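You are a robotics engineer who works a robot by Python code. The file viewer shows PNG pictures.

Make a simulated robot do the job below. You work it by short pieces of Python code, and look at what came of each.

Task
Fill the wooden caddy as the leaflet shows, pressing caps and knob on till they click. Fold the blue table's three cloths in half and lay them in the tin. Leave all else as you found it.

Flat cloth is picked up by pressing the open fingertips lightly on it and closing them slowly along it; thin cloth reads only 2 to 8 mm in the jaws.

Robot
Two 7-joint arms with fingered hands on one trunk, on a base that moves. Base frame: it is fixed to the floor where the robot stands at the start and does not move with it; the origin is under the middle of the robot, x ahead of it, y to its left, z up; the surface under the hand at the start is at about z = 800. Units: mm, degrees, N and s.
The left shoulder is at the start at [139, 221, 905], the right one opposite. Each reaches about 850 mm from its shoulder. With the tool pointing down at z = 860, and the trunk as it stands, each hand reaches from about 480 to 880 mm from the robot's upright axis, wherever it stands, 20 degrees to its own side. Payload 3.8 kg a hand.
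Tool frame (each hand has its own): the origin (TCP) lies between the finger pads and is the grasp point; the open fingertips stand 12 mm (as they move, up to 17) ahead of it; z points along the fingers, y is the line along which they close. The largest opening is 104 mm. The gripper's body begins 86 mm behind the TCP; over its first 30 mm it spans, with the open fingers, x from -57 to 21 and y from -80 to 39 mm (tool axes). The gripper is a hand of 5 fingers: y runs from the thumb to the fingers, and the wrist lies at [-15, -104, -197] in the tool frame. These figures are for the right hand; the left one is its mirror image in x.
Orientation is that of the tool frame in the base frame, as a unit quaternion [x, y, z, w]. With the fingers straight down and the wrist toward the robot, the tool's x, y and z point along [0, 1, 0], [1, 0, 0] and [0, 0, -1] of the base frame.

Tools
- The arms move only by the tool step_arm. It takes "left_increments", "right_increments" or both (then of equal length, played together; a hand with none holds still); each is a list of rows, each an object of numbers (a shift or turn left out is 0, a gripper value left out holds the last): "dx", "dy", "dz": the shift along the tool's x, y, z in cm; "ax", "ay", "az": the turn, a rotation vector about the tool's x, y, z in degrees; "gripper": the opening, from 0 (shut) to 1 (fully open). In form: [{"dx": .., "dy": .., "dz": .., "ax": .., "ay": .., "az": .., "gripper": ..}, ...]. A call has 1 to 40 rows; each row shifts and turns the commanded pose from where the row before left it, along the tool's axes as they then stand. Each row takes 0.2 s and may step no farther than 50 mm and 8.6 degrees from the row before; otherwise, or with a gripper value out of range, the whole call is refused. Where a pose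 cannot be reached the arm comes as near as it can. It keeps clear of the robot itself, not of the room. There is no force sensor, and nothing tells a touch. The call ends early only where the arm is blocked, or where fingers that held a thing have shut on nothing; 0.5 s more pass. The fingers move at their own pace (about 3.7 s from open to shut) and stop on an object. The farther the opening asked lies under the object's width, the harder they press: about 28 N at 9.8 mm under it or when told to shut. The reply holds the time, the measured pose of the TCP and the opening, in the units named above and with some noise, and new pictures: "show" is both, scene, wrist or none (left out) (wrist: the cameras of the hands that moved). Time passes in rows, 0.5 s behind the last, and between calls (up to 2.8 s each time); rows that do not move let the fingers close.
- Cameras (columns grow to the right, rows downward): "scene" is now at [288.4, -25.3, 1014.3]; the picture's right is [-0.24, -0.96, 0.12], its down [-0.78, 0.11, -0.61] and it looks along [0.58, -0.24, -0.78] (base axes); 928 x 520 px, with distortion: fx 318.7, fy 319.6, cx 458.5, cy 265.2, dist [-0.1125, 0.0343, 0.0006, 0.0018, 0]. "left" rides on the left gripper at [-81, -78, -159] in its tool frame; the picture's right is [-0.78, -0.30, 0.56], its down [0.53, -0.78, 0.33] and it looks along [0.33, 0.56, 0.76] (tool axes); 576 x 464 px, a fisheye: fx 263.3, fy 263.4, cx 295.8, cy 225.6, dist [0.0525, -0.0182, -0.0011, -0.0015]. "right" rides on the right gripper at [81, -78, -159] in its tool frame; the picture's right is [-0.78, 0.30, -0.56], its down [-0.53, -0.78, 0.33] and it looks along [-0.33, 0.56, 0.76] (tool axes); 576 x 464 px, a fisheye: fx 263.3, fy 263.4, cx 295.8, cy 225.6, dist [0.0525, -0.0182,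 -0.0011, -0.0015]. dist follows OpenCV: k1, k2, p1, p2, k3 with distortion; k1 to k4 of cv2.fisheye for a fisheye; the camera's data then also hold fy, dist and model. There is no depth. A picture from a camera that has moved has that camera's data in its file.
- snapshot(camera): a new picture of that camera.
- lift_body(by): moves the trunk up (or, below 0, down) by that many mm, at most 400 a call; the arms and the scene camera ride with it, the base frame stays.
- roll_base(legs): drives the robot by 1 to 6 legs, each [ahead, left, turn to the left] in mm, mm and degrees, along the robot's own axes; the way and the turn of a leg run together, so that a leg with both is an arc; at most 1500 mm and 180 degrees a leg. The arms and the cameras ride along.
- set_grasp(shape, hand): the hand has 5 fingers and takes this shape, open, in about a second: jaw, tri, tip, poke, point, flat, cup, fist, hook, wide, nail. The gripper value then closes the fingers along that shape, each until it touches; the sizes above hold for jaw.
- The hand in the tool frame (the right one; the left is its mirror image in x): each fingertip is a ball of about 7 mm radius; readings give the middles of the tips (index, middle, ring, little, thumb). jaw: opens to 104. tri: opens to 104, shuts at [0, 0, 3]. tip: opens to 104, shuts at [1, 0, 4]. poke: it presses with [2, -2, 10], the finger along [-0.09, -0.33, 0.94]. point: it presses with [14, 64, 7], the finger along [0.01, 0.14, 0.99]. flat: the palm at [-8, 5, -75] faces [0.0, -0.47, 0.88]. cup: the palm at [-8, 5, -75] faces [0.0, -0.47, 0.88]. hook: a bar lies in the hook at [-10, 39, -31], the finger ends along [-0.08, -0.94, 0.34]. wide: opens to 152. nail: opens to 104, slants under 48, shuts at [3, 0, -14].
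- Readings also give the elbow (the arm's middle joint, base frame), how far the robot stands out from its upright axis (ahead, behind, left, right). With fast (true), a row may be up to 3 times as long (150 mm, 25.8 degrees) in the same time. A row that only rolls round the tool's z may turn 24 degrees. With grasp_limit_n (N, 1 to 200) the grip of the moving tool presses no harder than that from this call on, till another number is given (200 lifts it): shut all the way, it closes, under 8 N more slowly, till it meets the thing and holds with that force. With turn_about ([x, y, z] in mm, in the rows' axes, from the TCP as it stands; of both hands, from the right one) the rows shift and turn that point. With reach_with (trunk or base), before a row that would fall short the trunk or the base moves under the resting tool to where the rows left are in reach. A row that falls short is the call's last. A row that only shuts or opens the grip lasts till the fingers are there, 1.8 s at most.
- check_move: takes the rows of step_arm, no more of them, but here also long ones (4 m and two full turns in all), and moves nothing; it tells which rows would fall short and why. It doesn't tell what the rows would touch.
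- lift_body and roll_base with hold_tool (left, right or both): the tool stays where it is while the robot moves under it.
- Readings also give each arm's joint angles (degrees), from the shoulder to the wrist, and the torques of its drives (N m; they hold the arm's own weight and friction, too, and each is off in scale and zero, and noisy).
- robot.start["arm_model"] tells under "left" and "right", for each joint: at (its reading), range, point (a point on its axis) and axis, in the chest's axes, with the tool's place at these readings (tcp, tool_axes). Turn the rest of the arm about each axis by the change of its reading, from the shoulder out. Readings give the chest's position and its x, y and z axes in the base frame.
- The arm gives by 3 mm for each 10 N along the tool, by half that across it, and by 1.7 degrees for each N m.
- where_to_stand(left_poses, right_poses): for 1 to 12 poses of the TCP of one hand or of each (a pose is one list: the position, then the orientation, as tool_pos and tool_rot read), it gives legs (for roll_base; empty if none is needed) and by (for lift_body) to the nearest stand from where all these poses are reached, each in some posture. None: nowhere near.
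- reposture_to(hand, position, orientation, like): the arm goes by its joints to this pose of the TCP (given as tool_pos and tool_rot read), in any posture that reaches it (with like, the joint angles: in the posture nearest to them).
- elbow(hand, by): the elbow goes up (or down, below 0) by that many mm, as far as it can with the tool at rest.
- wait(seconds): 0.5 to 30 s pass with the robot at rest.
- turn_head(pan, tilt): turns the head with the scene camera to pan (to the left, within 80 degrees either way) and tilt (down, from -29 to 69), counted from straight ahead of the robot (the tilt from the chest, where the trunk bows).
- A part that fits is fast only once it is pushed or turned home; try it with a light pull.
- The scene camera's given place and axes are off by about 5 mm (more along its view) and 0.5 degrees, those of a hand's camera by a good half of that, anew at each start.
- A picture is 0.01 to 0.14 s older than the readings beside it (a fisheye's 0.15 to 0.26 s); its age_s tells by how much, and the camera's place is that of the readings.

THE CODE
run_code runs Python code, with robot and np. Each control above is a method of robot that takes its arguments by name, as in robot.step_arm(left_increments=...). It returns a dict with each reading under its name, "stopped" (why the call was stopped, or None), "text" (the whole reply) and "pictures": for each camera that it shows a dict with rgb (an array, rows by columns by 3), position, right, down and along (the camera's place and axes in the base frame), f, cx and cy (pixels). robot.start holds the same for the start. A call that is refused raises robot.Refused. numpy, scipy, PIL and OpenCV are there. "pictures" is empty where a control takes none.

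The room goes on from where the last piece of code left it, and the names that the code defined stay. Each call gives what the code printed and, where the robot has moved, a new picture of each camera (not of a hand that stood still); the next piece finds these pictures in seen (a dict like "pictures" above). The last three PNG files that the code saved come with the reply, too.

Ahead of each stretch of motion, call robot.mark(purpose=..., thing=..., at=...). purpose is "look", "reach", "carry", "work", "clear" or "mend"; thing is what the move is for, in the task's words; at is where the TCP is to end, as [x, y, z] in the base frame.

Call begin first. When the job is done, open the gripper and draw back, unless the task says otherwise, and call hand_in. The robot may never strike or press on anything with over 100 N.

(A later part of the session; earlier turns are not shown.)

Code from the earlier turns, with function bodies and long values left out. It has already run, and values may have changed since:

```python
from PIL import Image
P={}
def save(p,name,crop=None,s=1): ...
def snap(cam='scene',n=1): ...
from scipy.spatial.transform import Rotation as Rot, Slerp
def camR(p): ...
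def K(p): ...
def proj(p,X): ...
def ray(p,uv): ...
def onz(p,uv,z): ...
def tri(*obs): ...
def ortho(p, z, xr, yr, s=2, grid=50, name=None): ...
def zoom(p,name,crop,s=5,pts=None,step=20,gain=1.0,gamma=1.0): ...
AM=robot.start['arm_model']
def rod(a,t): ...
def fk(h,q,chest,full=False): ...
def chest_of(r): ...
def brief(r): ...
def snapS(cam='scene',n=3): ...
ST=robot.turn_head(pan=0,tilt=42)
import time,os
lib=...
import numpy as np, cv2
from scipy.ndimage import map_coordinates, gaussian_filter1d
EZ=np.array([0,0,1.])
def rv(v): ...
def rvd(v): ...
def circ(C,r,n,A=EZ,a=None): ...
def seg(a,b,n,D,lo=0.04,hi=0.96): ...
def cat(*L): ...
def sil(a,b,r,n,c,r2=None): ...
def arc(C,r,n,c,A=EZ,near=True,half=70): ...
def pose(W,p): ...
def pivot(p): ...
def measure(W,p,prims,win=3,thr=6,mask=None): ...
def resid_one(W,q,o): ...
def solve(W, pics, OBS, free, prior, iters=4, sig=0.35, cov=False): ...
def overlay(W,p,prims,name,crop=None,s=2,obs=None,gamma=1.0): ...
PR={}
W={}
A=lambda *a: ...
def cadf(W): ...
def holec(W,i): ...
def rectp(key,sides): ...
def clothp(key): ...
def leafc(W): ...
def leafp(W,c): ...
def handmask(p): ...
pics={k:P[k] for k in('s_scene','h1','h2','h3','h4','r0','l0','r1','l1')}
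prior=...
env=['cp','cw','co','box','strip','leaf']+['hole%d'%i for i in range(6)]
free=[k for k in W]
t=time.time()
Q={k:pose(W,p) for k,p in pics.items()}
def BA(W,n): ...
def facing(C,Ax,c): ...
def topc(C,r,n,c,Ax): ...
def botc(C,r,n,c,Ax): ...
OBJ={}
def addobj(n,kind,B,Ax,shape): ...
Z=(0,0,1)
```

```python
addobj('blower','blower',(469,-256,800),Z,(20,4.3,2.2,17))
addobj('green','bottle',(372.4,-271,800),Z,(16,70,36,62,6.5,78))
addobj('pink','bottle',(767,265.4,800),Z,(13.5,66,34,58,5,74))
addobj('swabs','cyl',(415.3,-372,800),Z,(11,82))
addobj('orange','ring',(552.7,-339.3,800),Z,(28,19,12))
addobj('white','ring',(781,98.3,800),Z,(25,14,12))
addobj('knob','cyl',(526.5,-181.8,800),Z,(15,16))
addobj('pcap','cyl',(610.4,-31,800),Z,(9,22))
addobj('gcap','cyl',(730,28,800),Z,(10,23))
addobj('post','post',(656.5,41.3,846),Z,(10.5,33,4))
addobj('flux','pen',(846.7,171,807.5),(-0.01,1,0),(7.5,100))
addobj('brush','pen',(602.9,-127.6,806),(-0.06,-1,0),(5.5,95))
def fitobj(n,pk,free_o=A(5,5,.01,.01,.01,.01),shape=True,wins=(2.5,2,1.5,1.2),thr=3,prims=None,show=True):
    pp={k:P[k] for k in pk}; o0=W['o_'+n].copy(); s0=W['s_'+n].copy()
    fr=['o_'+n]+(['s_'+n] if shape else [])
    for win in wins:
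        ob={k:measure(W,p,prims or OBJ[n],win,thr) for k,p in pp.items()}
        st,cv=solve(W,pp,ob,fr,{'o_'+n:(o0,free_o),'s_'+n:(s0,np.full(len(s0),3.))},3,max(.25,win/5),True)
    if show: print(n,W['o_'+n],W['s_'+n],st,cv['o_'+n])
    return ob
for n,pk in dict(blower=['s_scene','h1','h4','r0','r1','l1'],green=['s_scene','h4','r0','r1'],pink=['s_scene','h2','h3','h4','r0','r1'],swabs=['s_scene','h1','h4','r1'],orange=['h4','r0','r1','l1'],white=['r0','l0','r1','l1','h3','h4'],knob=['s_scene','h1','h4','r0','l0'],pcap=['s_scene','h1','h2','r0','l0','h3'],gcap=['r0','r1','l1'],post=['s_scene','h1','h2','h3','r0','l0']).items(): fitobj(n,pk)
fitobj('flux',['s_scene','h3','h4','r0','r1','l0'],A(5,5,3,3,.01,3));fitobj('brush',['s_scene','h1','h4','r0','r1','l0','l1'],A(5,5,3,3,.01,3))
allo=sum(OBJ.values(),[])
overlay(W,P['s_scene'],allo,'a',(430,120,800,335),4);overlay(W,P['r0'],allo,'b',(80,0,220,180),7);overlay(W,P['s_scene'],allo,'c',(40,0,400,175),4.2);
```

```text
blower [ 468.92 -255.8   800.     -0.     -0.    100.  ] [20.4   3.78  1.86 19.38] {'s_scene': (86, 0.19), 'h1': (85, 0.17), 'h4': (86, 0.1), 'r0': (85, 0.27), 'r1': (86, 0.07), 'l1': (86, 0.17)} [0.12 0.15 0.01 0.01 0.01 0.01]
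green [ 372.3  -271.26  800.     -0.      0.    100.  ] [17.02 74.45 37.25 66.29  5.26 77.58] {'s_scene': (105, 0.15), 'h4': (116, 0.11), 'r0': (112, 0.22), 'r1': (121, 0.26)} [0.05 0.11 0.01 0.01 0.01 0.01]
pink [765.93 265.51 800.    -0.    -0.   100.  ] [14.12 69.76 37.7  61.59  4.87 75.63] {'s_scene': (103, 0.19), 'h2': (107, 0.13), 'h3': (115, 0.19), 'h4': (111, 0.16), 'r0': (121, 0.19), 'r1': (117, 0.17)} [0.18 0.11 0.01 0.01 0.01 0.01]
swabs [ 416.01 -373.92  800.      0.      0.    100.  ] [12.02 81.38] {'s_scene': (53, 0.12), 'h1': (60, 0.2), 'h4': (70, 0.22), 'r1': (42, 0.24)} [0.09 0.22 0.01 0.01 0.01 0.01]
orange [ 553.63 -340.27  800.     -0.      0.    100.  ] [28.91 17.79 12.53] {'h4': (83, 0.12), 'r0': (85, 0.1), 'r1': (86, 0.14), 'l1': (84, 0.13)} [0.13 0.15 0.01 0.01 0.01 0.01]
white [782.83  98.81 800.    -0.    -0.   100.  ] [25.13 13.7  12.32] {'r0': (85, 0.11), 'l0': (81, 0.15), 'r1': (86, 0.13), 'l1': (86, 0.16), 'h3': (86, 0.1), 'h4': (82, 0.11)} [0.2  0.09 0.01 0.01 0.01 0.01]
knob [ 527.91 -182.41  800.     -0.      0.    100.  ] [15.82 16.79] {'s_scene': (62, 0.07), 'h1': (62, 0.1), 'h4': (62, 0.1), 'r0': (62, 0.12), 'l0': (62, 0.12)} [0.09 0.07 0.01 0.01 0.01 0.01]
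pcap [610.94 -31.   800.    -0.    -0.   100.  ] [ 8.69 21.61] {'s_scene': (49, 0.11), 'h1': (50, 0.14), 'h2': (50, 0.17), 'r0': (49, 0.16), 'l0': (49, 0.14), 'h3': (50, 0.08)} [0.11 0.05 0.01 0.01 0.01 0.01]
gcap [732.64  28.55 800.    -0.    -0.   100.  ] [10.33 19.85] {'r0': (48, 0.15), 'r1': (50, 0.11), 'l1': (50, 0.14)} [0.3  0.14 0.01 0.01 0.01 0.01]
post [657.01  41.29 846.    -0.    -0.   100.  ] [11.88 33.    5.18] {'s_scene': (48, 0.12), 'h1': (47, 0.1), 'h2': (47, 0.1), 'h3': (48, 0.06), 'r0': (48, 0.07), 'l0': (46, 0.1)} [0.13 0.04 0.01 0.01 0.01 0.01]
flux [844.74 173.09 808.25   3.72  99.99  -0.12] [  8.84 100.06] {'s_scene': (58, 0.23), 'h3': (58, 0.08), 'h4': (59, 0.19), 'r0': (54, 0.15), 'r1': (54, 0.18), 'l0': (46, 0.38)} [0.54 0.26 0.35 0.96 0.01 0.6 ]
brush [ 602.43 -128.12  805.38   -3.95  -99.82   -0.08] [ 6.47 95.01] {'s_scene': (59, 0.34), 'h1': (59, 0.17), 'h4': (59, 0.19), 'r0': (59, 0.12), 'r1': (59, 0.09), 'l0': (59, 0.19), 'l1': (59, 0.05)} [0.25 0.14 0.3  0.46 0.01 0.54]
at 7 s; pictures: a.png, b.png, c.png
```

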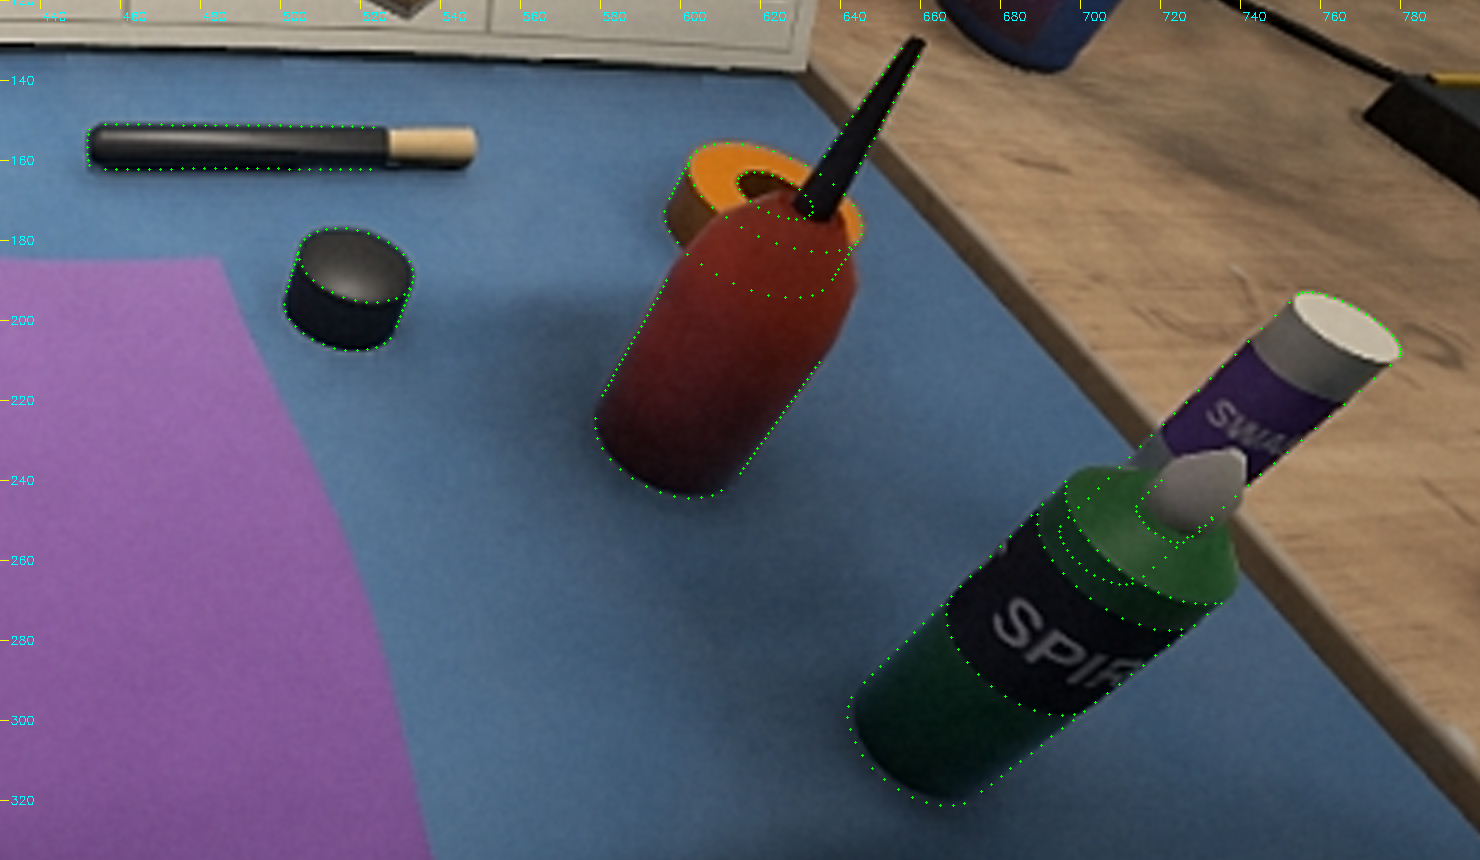

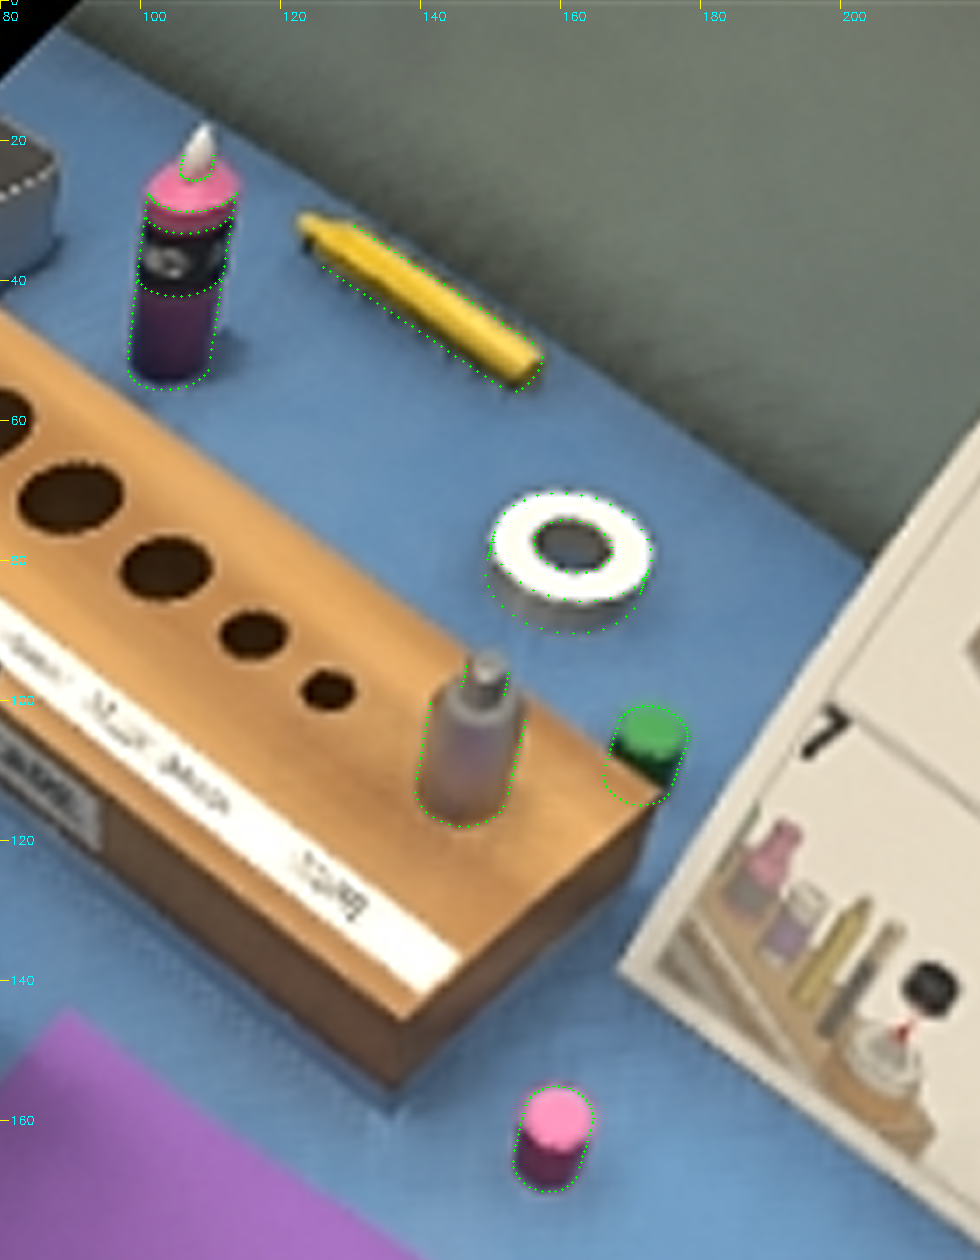

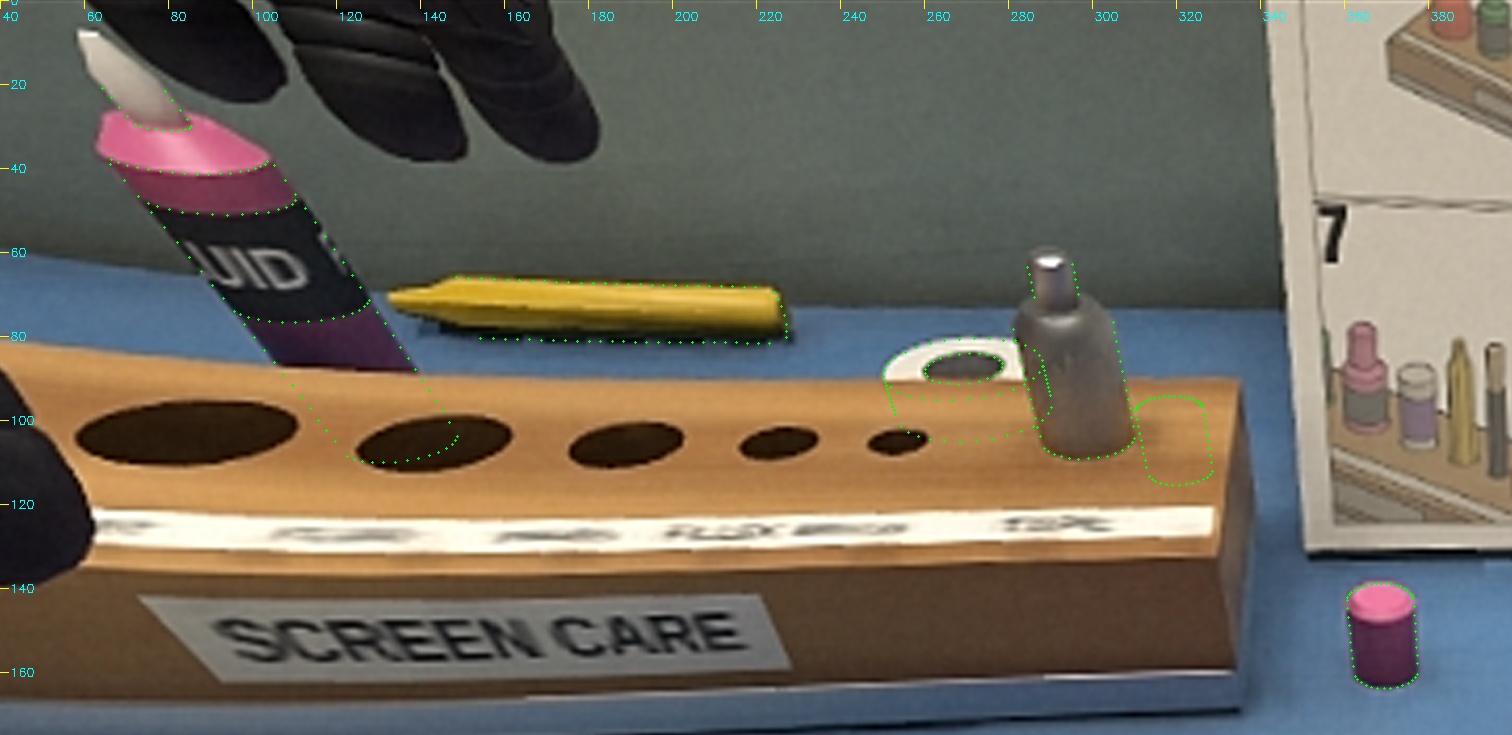

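```python
print('legs',onz(Q['h4'],[(285,443),(560,461),(592,466)],0))
print('base front',onz(Q['h4'],[(454,479)],300))
print('table corners',onz(Q['h4'],[(46,370),(719,399),(225,172)],800))
print('back edge',onz(Q['r0'],[(89,4),(204,80)],800))
zoom(P['h4'],'a',(730,90,928,200),7); zoom(P['h1'],'b',(690,190,850,290),8)
zoom(P['h4'],'c',(0,340,760,520),2,gamma=0.6,step=50)
def ik(h,pos,R,chest,q0,iters=60):
    rg=np.array(AM[h]['range']); q=np.array(q0,float); mid=rg.mean(1); half=(rg[:,1]-rg[:,0])/2
    for it in range(iters):
        p,Rt,pts,ax=fk(h,q,chest,True)
        e=np.r_[pos-p,200*Rot.from_matrix(R@Rt.T).as_rotvec()]
        J=np.r_[np.cross(ax,p-pts).T,200*ax.T]
        Ji=J.T@np.linalg.inv(J@J.T+200*np.eye(6))
        u=(q-mid)/half; g=-0.15*u**5
        dq=Ji@e+(np.eye(7)-np.linalg.pinv(J)@J)@g*(it<iters-12)
        dq*=min(1,0.4/np.abs(dq).max()); q=np.clip(q+np.degrees(dq),rg[:,0],rg[:,1])
    p,Rt,pts,ax=fk(h,q,chest,True)
    err=np.linalg.norm(np.r_[pos-p,200*Rot.from_matrix(R@Rt.T).as_rotvec()])
    return q,err,np.minimum(q-rg[:,0],rg[:,1]-q).min(),pts
R_DOWN=np.array([[0,1,0],[1,0,0],[0,0,-1.]])
def Rz(a): return rvd([0,0,a])
def Rx(a): return rvd([a,0,0])
def Ry(a): return rvd([0,a,0])
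def ori(yaw=0,pitch=0,roll=0):
    # pitch>0: fingers swing forward; roll>0: fingers swing to the left
    return Rz(yaw)@Rx(roll)@Ry(-pitch)@R_DOWN
def chest_at(bx,by,hd=0,lift=200):
    f=lift/200; pit=27.4+(8.02-27.4)*f
    cp=A(103.8+(11.3-103.8)*f,0,923.4+230.9*f)
    return A(bx,by,0)+Rz(hd)@cp,Rz(hd)@Ry(pit)
print(chest_at(0,0),chest_of(ST))
def test(ch,L):
    for nm,h,pos,R in L:
        q,err,mg,pts=ik(h,A(*pos),R,ch,ST[h+'_joint angles'])
        print('  %-10s %s err %5.1f mg %5.1f'%(nm,h[0],err,mg),q.round(0),'elb',pts[3].round(0))
for b in((60,150,0,200),(80,150,0,160),(80,120,12,200)):
    print(b); test(chest_at(*b),[('blower','right',(469,-256,854),ori(0)),('green','right',(372,-271,866),ori(0)),('green-30','right',(372,-271,866),ori(-30)),('greenup','right',(372,-271,960),ori(0)),('h0','right',(667,298,910),ori(25)),('h1','right',(665,243,870),ori(20)),('pink','left',(766,265,862),ori(0)),('h2','left',(663,196,870),ori(0)),('gcap','left',(732,28,815),ori(-30)),('white','left',(783,99,812),ori(-20))])
```

```text
legs [[ 358.56  632.06    0.  ]
 [ 307.09 -377.5     0.  ]
 [ 286.7  -490.41    0.  ]]
base front [228.82   0.62 300.  ]
table corners [[ 319.72  669.71  800.  ]
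 [ 274.11 -411.    800.  ]
 [ 891.43  653.97  800.  ]]
back edge [[889.09 488.75 800.  ]
 [871.56  36.2  800.  ]]
(array([  11.3,    0. , 1154.3]), array([[ 0.99,  0.  ,  0.14],
       [ 0.  ,  1.  ,  0.  ],
       [-0.14,  0.  ,  0.99]])) (array([  10.4,    0. , 1154.3]), array([[ 0.99, -0.  ,  0.14],
       [ 0.  ,  1.  ,  0.  ],
       [-0.14,  0.  ,  0.99]]))
(60, 150, 0, 200)
  blower     r err   0.0 mg  18.4 [ 56. 105. -72. 126.  60. -33.  40.] elb [  79. -360. 1189.]
  green      r err   0.0 mg   6.0 [ 63. 126. -86. 138.  64. -24.  30.] elb [ -10. -324. 1236.]
  green-30   r err  10.6 mg   0.0 [ 62. 122. -84. 144.  37. -48.  83.] elb [   7. -335. 1227.]
  greenup    r err   0.0 mg   3.3 [ 87. 132. -81. 141.  88. -48.  12.] elb [ -60. -307. 1187.]
  h0         r err   0.0 mg  21.4 [ 86.  -2. -80.  61.  51. -64.  41.] elb [ 397.  -34. 1095.]
  h1         r err   0.0 mg  30.8 [ 80.   8. -79.  72.  44. -65.  47.] elb [ 391.  -82. 1064.]
  pink       l err   0.0 mg  44.4 [ 79.  21. -72.  61.  46. -61.  42.] elb [ 381.  452. 1067.]
  h2         l err   0.0 mg  41.0 [ 79.  28. -79.  89.  40. -74.  64.] elb [ 370.  481. 1065.]
  gcap       l err   0.0 mg   6.4 [ 81. -17. -75.  20.  61. -44.   8.] elb [ 372.  260. 1076.]
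  white      l err  14.9 mg   0.6 [ 83. -19. -77.   3.  69. -39.   4.] elb [ 370.  248. 1087.]
(80, 150, 0, 160)
  blower     r err   0.0 mg   9.9 [ 68. 117. -73. 134.  71. -36.  32.] elb [  65. -344. 1167.]
  green      r err   3.5 mg   0.0 [ 80. 140. -88. 144.  85. -33.   8.] elb [ -42. -281. 1176.]
  green-30   r err  86.7 mg   0.0 [ 79. 139. -86. 144.  52. -48.  65.] elb [ -36. -285. 1180.]
  greenup    r err   0.0 mg   0.4 [108. 139. -80. 144.  95. -66.   5.] elb [ -53. -284. 1082.]
  h0         r err   0.0 mg  25.9 [ 96.   3. -81.  74.  55. -71.  48.] elb [ 441.  -57. 1073.]
  h1         r err   0.0 mg  35.3 [ 90.  12. -80.  84.  48. -72.  54.] elb [ 434. -105. 1043.]
  pink       l err   0.0 mg  45.3 [ 86.  29. -73.  77.  48. -70.  48.] elb [ 409.  490. 1035.]
  h2         l err   0.0 mg  35.0 [ 90.  32. -81. 101.  46. -80.  69.] elb [ 406.  502. 1049.]
  gcap       l err   0.0 mg  22.3 [ 85.  -1. -77.  54.  52. -57.  28.] elb [ 429.  339. 1021.]
  white      l err   0.0 mg  24.9 [ 85.   2. -74.  47.  51. -56.  28.] elb [ 432.  353. 1024.]
(80, 120, 12, 200)
  blower     r err   0.0 mg   6.6 [ 63. 127. -89. 137.  49. -26.  52.] elb [ 106. -357. 1235.]
  green      r err  18.9 mg   0.0 [ 58. 147. -99. 144.  51. -11.  41.] elb [  38. -303. 1291.]
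  green-30   r err 115.1 mg   0.0 [ 56. 147. -95. 144.  21. -36.  98.] elb [  46. -301. 1301.]
  greenup    r err  53.9 mg   0.0 [103. 147. -89. 144.  88. -59.   3.] elb [  -9. -313. 1128.]
  h0         r err   0.0 mg  36.7 [ 85.  14. -79.  78.  47. -71.  53.] elb [ 462.  -67. 1088.]
  h1         r err   0.0 mg  43.4 [ 78.  23. -78.  87.  41. -72.  58.] elb [ 454. -114. 1060.]
  pink       l err   0.0 mg  29.6 [ 81.   7. -74.  49.  49. -57.  34.] elb [ 360.  411. 1073.]
  h2         l err   0.0 mg  39.6 [ 80.  17. -80.  84.  41. -71.  58.] elb [ 341.  458. 1064.]
  gcap       l err  76.5 mg   0.0 [ 81. -23. -78.  13.  66. -42.   0.] elb [ 355.  261. 1078.]
  white      l err  85.4 mg   0.0 [ 81. -23. -88.   2.  80. -39.  -0.] elb [ 354.  260. 1076.]
at 7 s; pictures: a.png, b.png, c.png
```

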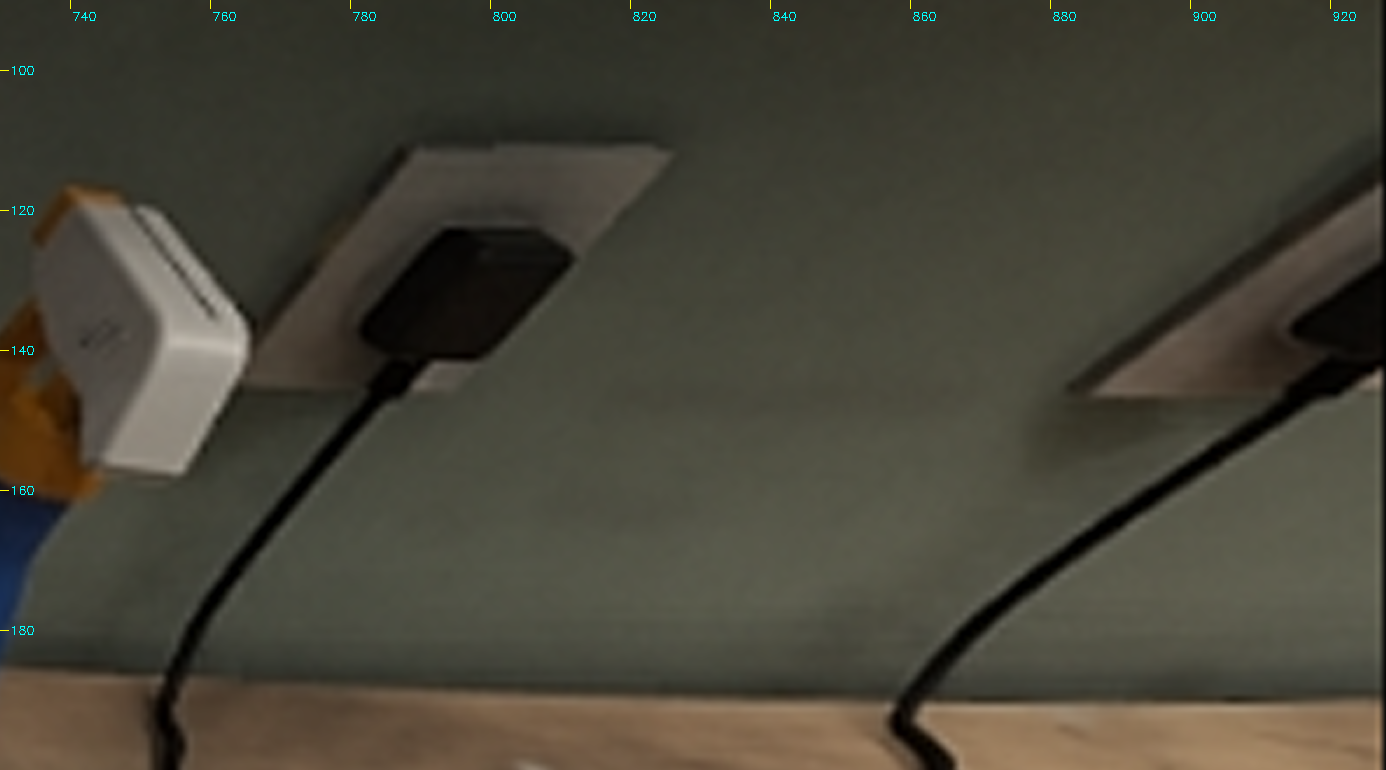

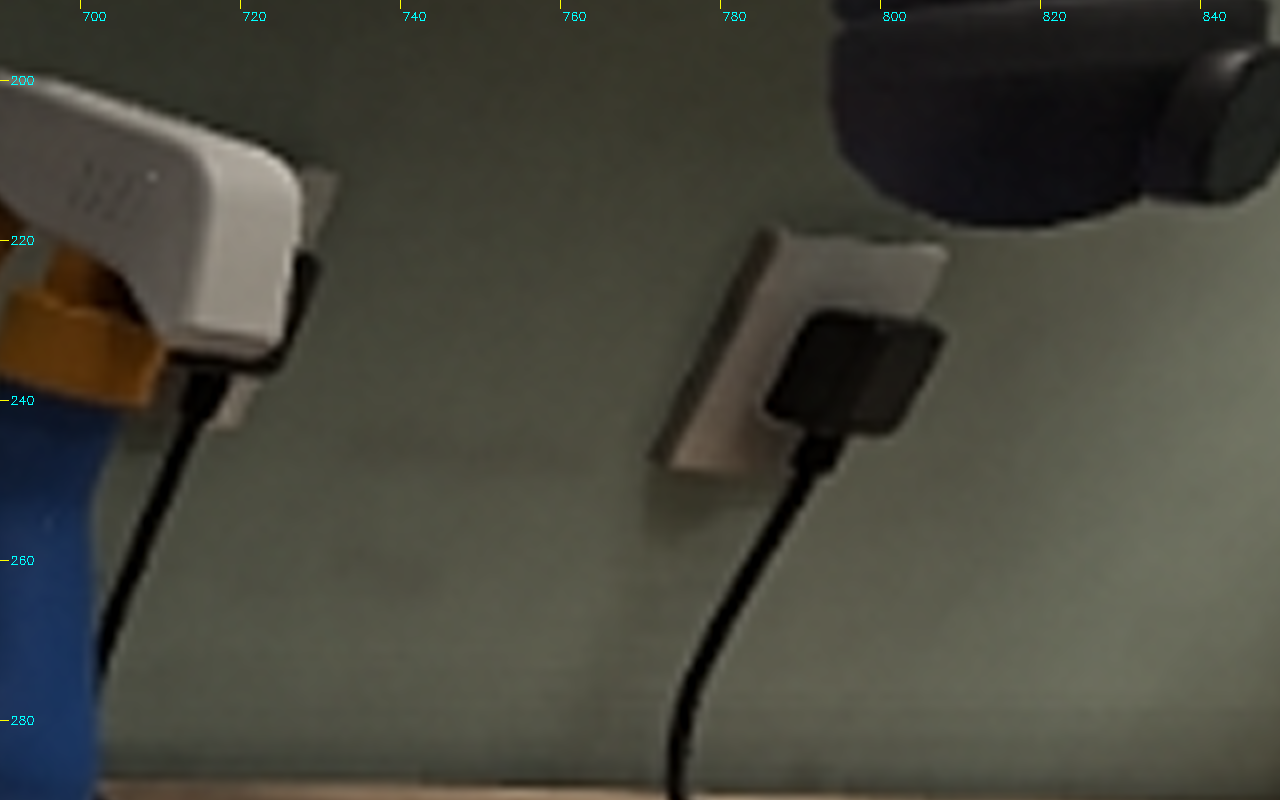

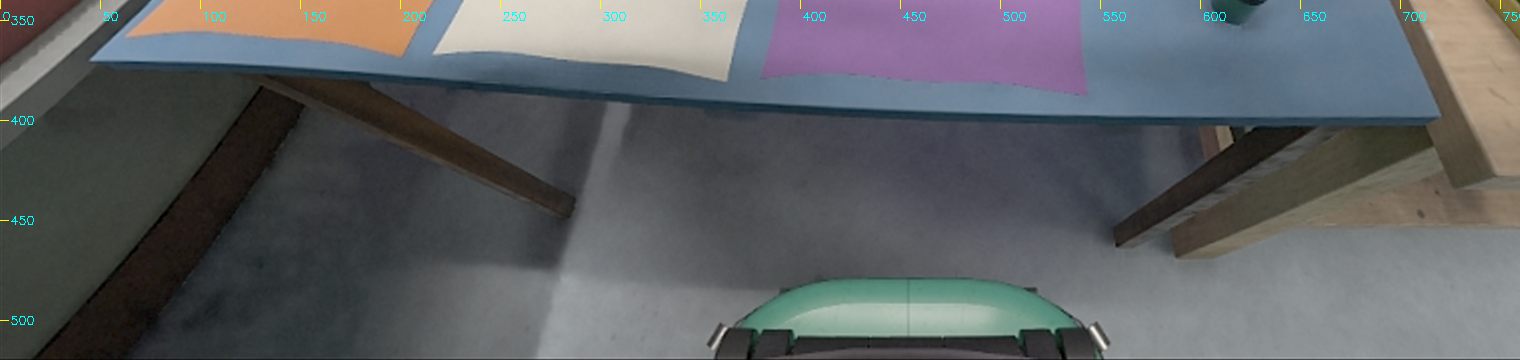

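```python
print('wall',tri((Q['h4'],(882,146)),(Q['h1'],(771.5,247.5))),tri((Q['h4'],(826,111.5)),(Q['h1'],(732.3,211.5))))
print('base',tri((Q['r1'],(141,378)),(Q['h4'],(551,507))), tri((Q['r1'],(34,311)),(Q['h4'],(358,507))))
print('basefront r0/r1', onz(Q['r1'],[(60,316),(90,335),(120,358)],250), onz(Q['r0'],[(30,312),(70,342),(110,378)],250))
zoom(P['h1'],'a',(600,0,928,230),4.5,gamma=0.6); zoom(P['h1'],'b',(0,0,300,440),3,gamma=0.6)
zoom(P['h3'],'c',(520,10,850,350),4,gamma=0.6)
```

```text
wall (array([  834.89, -1064.39,   920.25]), [[-0.1, -0.2], [0.1, 0.1]]) (array([ 840.31, -858.78, 1002.24]), [[0.1, 0.1], [-0.1, -0.1]])
base (array([ 165.54, -268.7 ,  202.33]), [[0.4, 0.7], [-1.0, -0.7]]) (array([164.06, 275.57, 172.91]), [[-0.4, -0.6], [0.9, 0.5]])
basefront r0/r1 [[ 225.84  139.04  250.  ]
 [ 229.8    -4.84  250.  ]
 [ 210.13 -151.97  250.  ]] [[ 199.28  191.76  250.  ]
 [ 197.57   21.19  250.  ]
 [ 160.62 -147.7   250.  ]]
at 7 s; pictures: a.png, b.png, c.png
```

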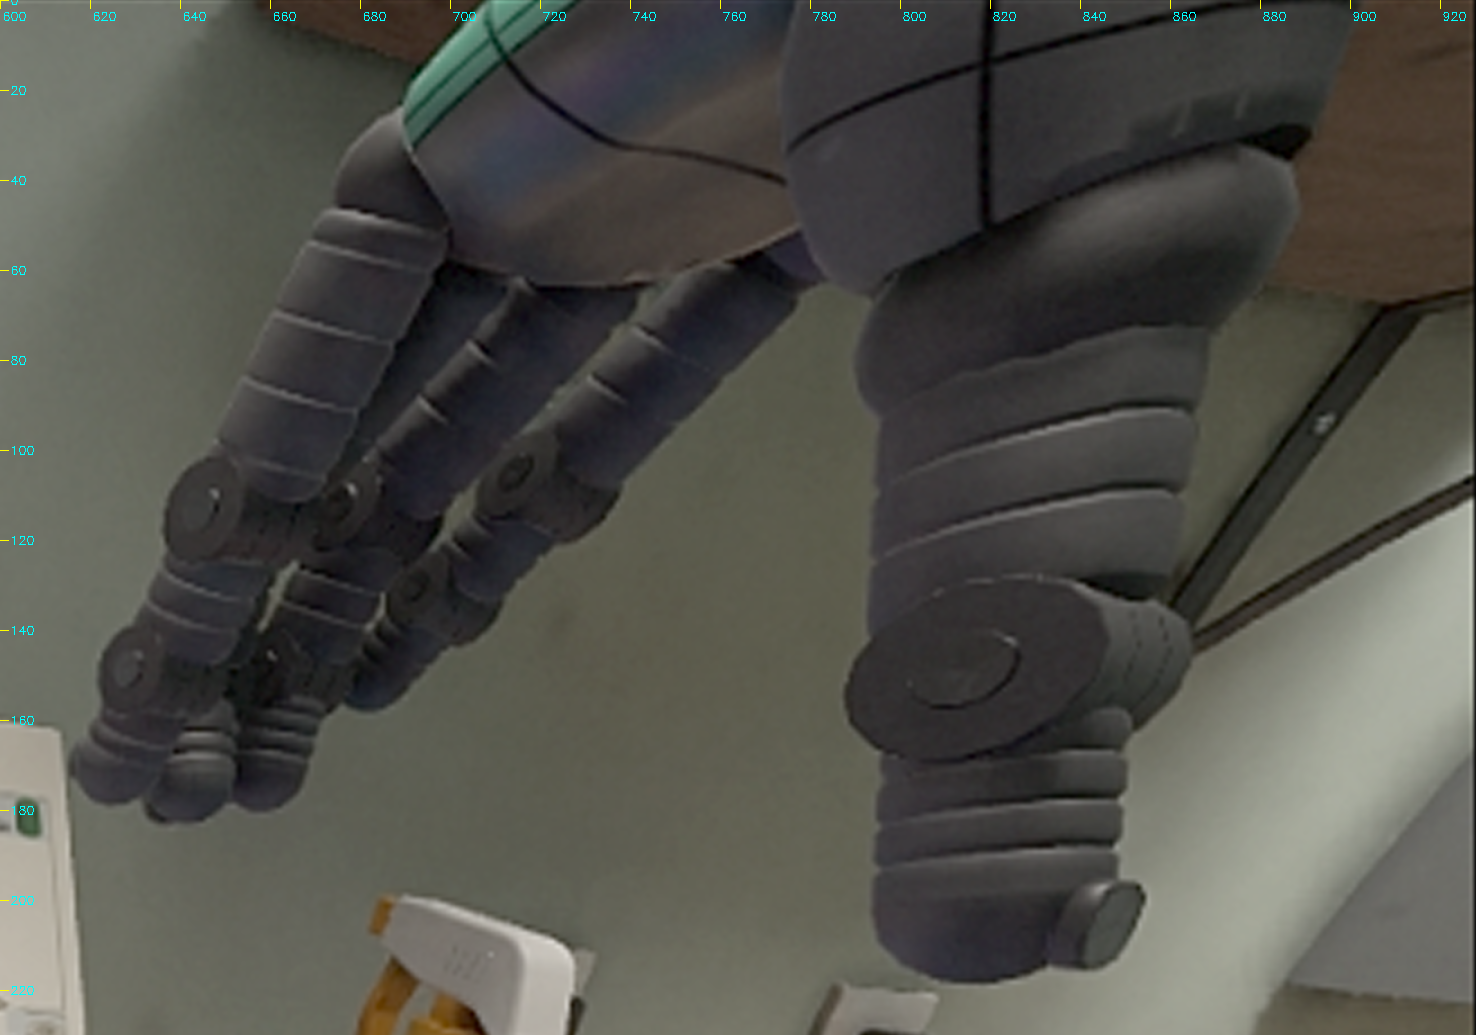

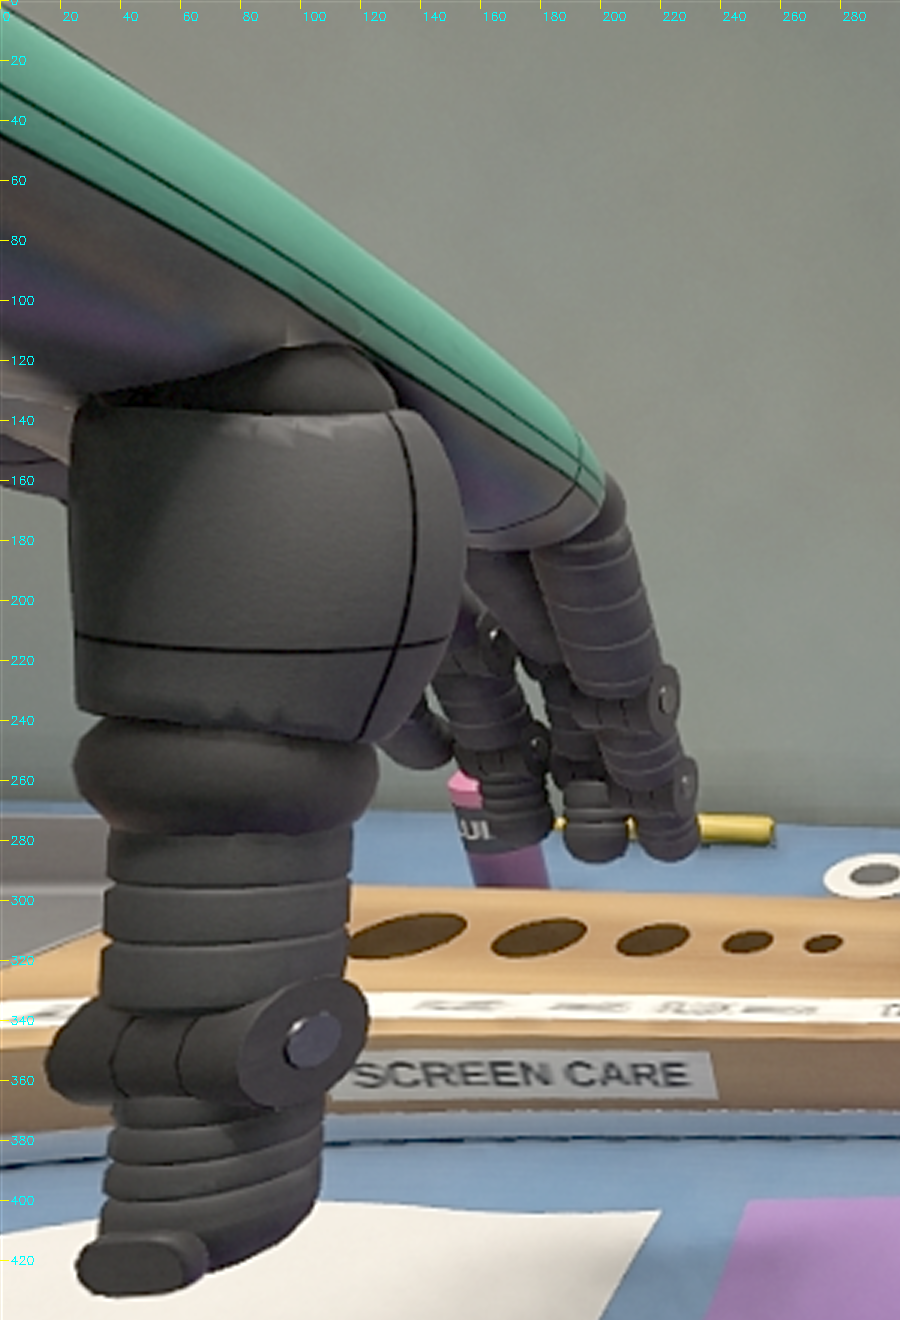

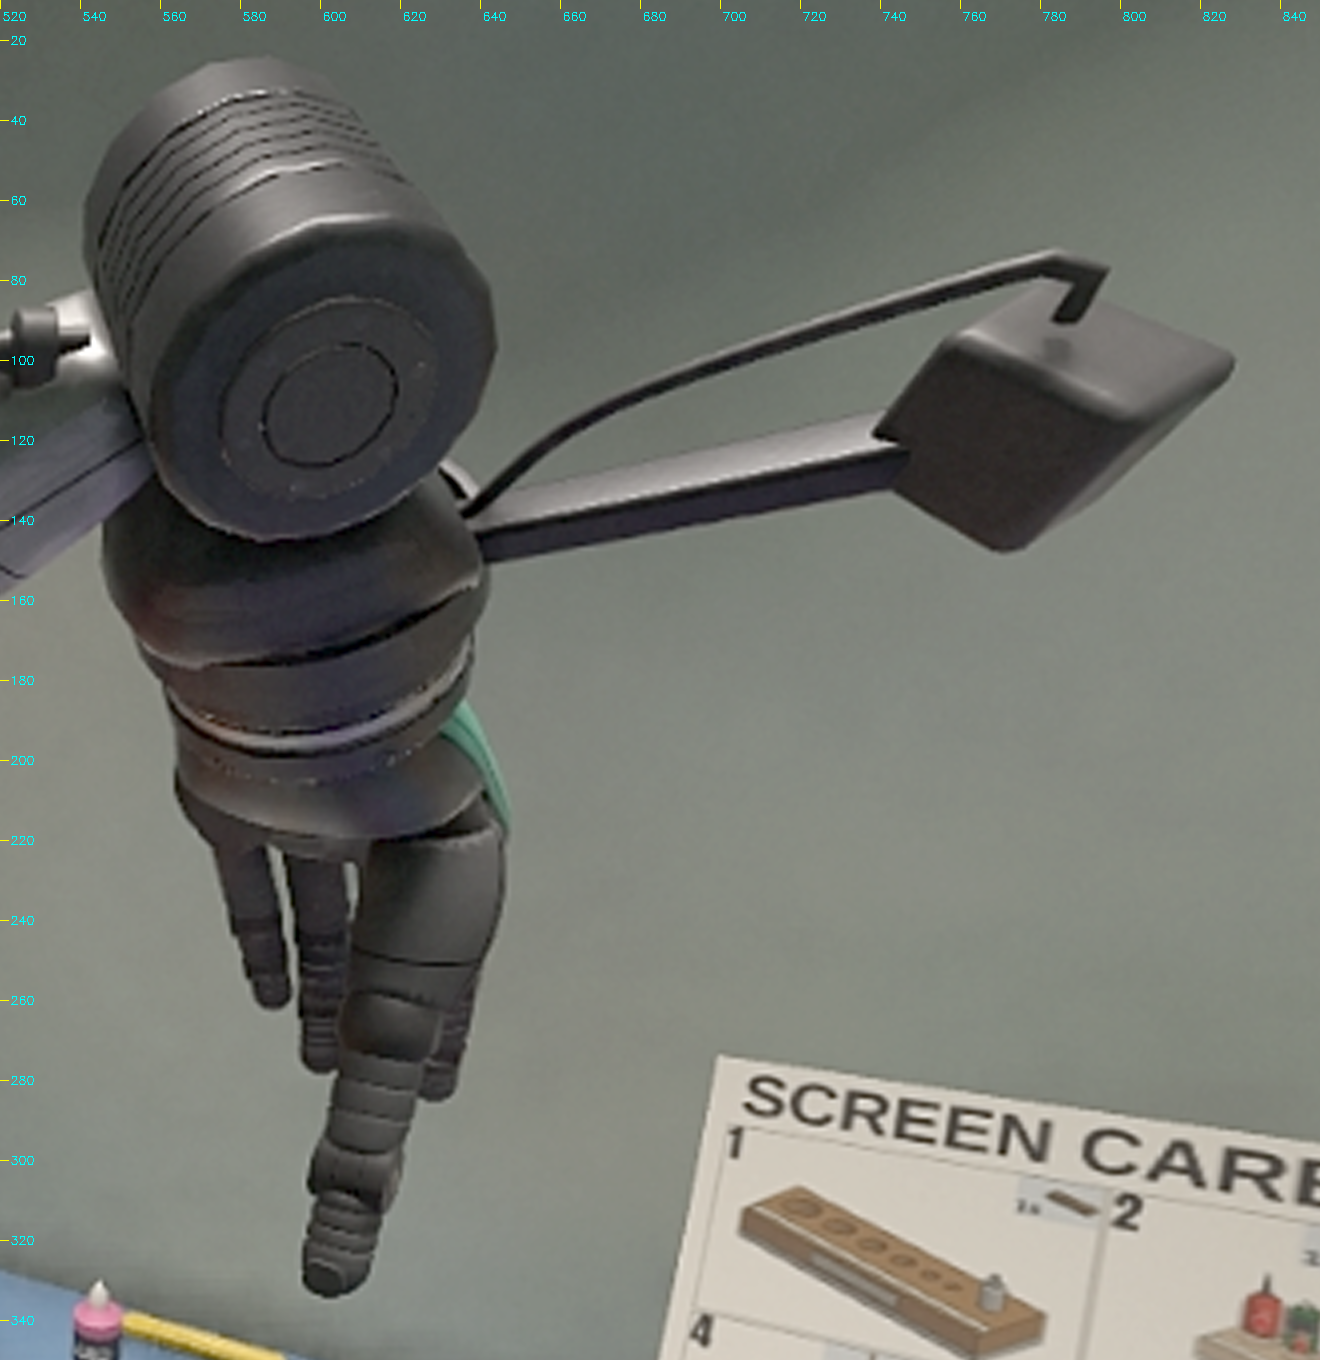

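```python
L2=[('blower','right',(469,-256,854),ori(5)),('green','right',(372,-271,866),ori(10)),('greenup','right',(385,-271,925),ori(10)),('swabs','right',(416,-374,866),ori(-10)),('h0','right',(667,298,910),ori(25)),('h1','right',(665,243,870),ori(20)),('pink','left',(766,265,862),ori(0)),('gcap','left',(732,28,815),ori(-35)),('white','left',(783,99,812),ori(-25))]
res=[]
for bx in(50,80,110):
  for by in(90,130,170):
    for hd in(0,-8):
      for lf in(160,200,240):
        ch=chest_at(bx,by,hd,lf); m=[]
        for nm,h,pos,R in L2:
            q,err,mg,pts=ik(h,A(*pos),R,ch,ST[h+'_joint angles'],30); m.append(mg-err)
        res.append((min(m),bx,by,hd,lf,np.round(m)))
res.sort(key=lambda r:-r[0])
for r in res[:10]: print(r)
```

```text
(np.float64(13.261779715096177), 110, 170, -8, 240, array([26., 16., 13., 32., 17., 26., 53., 27., 30.]))
(np.float64(12.587170217364646), 80, 170, -8, 200, array([24., 13., 13., 30., 15., 25., 49., 28., 31.]))
(np.float64(12.272703350073689), 50, 170, -8, 160, array([23., 12., 14., 29., 13., 23., 45., 29., 31.]))
(np.float64(9.884239950676418), 50, 170, -8, 200, array([29., 17., 17., 34., 10., 20., 52., 21., 10.]))
(np.float64(9.00186621510794), 110, 170, -8, 200, array([19., 10.,  9., 26., 19., 28., 47., 33., 38.]))
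(np.float64(8.69333888016946), 80, 170, -8, 160, array([18.,  9., 10., 25., 17., 27., 43., 34., 38.]))
(np.float64(6.860404849482978), 80, 170, 0, 160, array([15.,  7.,  8., 19., 29., 39., 45., 18., 21.]))
(np.float64(6.740139629007244), 110, 130, -8, 240, array([21., 10.,  7., 25.,  8., 18., 55., 35., 38.]))
(np.float64(6.717518193225831), 110, 170, 0, 200, array([15.,  8.,  7., 20., 31., 40., 48., 19., 22.]))
(np.float64(6.463364442735593), 80, 170, -8, 240, array([31., 19., 17., 36., 12., 21., 55., 18.,  6.]))
at 7 s; pictures: none, as the robot has not moved
```

```python
robot.mark(purpose="reach", thing="red air blower", at=[469,-256,854])
ST=robot.roll_base(legs=[[85,180,-4]],hold_tool="right"); brief(ST)
ST=robot.set_grasp(shape="tri",hand="right"); print(ST['right_fingertips'])
ST=robot.set_grasp(shape="tri",hand="left"); print(ST['left_fingertips'])
brief(ST)
NP=[0]
def take(cam,n=3,bkey=None):
    p=snapS(cam,n); NP[0]+=1; k='%s%d'%(cam[0].upper(),NP[0]); p['ekey']='e_'+k; W['e_'+k]=np.zeros(6); p['bkey']=BK[0]
    if cam!='scene': p['mask']=handmask(p)
    P[k]=p; return k
BK=['b1']; W['b1']=np.zeros(3)
def locbase(k,prims=None,wins=(9,6,4,2.5,1.5)):
    p=P[k]; b=p['bkey']; b0=W[b].copy()
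    for win in wins:
        ob={k:measure(W,p,prims or env,win)}
        st=solve(W,{k:p},ob,[b,p['ekey']],{b:(b0,A(15,15,2)),p['ekey']:(np.zeros(6),A(.4,.4,.5,.05,.05,.02))},3,max(.3,win/4))
    print(k,'base',W[b],'e',W[p['ekey']],st); return ob[k]
k=take('scene'); ob=locbase(k)
overlay(W,P[k],env+allo,'a',None,1.7);
```

```text
clock 12.1; stopped None; left_tool_pos [573.5, 235.9, 1155.8]; left_tool_rot [0.727, 0.686, -0.001, 0.004]; left_width 103.6; left_joint angles [102.2, 36.9, -58.6, 111.7, 68.7, -107.8, 64.7]; left_elbow [412.0, 533.9, 1183.1]; right_tool_pos [449.1, -213.1, 1259.1]; right_tool_rot [0.707, 0.707, -0.004, -0.004]; right_width 103.6; right_joint angles [104.4, 75.3, -37.2, 106.2, 91.5, -113.8, 25.2]; right_elbow [195.9, -329.1, 1183.1]; trunk travel left (down, up) [-227.0, 229.0]; robot x, y, heading [91.2, 175.3, -3.9]; stands out [550.0, 370.0, 450.0, 570.0]; chest position [102.0, 177.4, 1154.5]; chest axes [[0.9882, -0.0646, -0.1389], [0.0653, 0.9979, 0.0001], [0.1386, -0.0091, 0.9903]]; head pan, tilt [0.0, 42.0]; 
[[8.6, 58.1, 2.8], [-8.8, 58.6, 3.9], [-25.1, -7.5, -49.3], [-37.7, -9.0, -57.1], [-0.7, -59.7, 2.1]]
[[-8.2, 58.0, 2.8], [9.3, 59.1, 4.1], [24.8, -6.7, -51.7], [36.7, -10.0, -55.7], [-0.1, -59.6, 2.2]]
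clock 13.9; stopped None; left_tool_pos [573.1, 235.9, 1156.0]; left_tool_rot [0.727, 0.686, -0.001, 0.004]; left_width 102.2; left_joint angles [102.2, 36.9, -58.6, 111.7, 68.6, -107.8, 64.7]; left_elbow [412.0, 533.9, 1183.1]; right_tool_pos [448.8, -212.9, 1259.3]; right_tool_rot [0.707, 0.707, -0.004, -0.004]; right_width 102.2; right_joint angles [104.4, 75.3, -37.2, 106.2, 91.5, -113.8, 25.2]; right_elbow [196.8, -329.0, 1183.0]; trunk travel left (down, up) [-227.0, 229.0]; robot x, y, heading [91.1, 175.3, -3.9]; stands out [550.0, 370.0, 450.0, 570.0]; chest position [101.6, 177.4, 1154.5]; chest axes [[0.9882, -0.0646, -0.1385], [0.0652, 0.9979, 0.0001], [0.1382, -0.0091, 0.9904]]; head pan, tilt [0.0, 42.0]; 
S1 base [-0.49 -0.03 -0.  ] e [-0.   -0.    0.39  0.03 -0.   -0.  ] {'S1': (827, 0.09)}
at 14 s; pictures: scene, right, left, a.png
```

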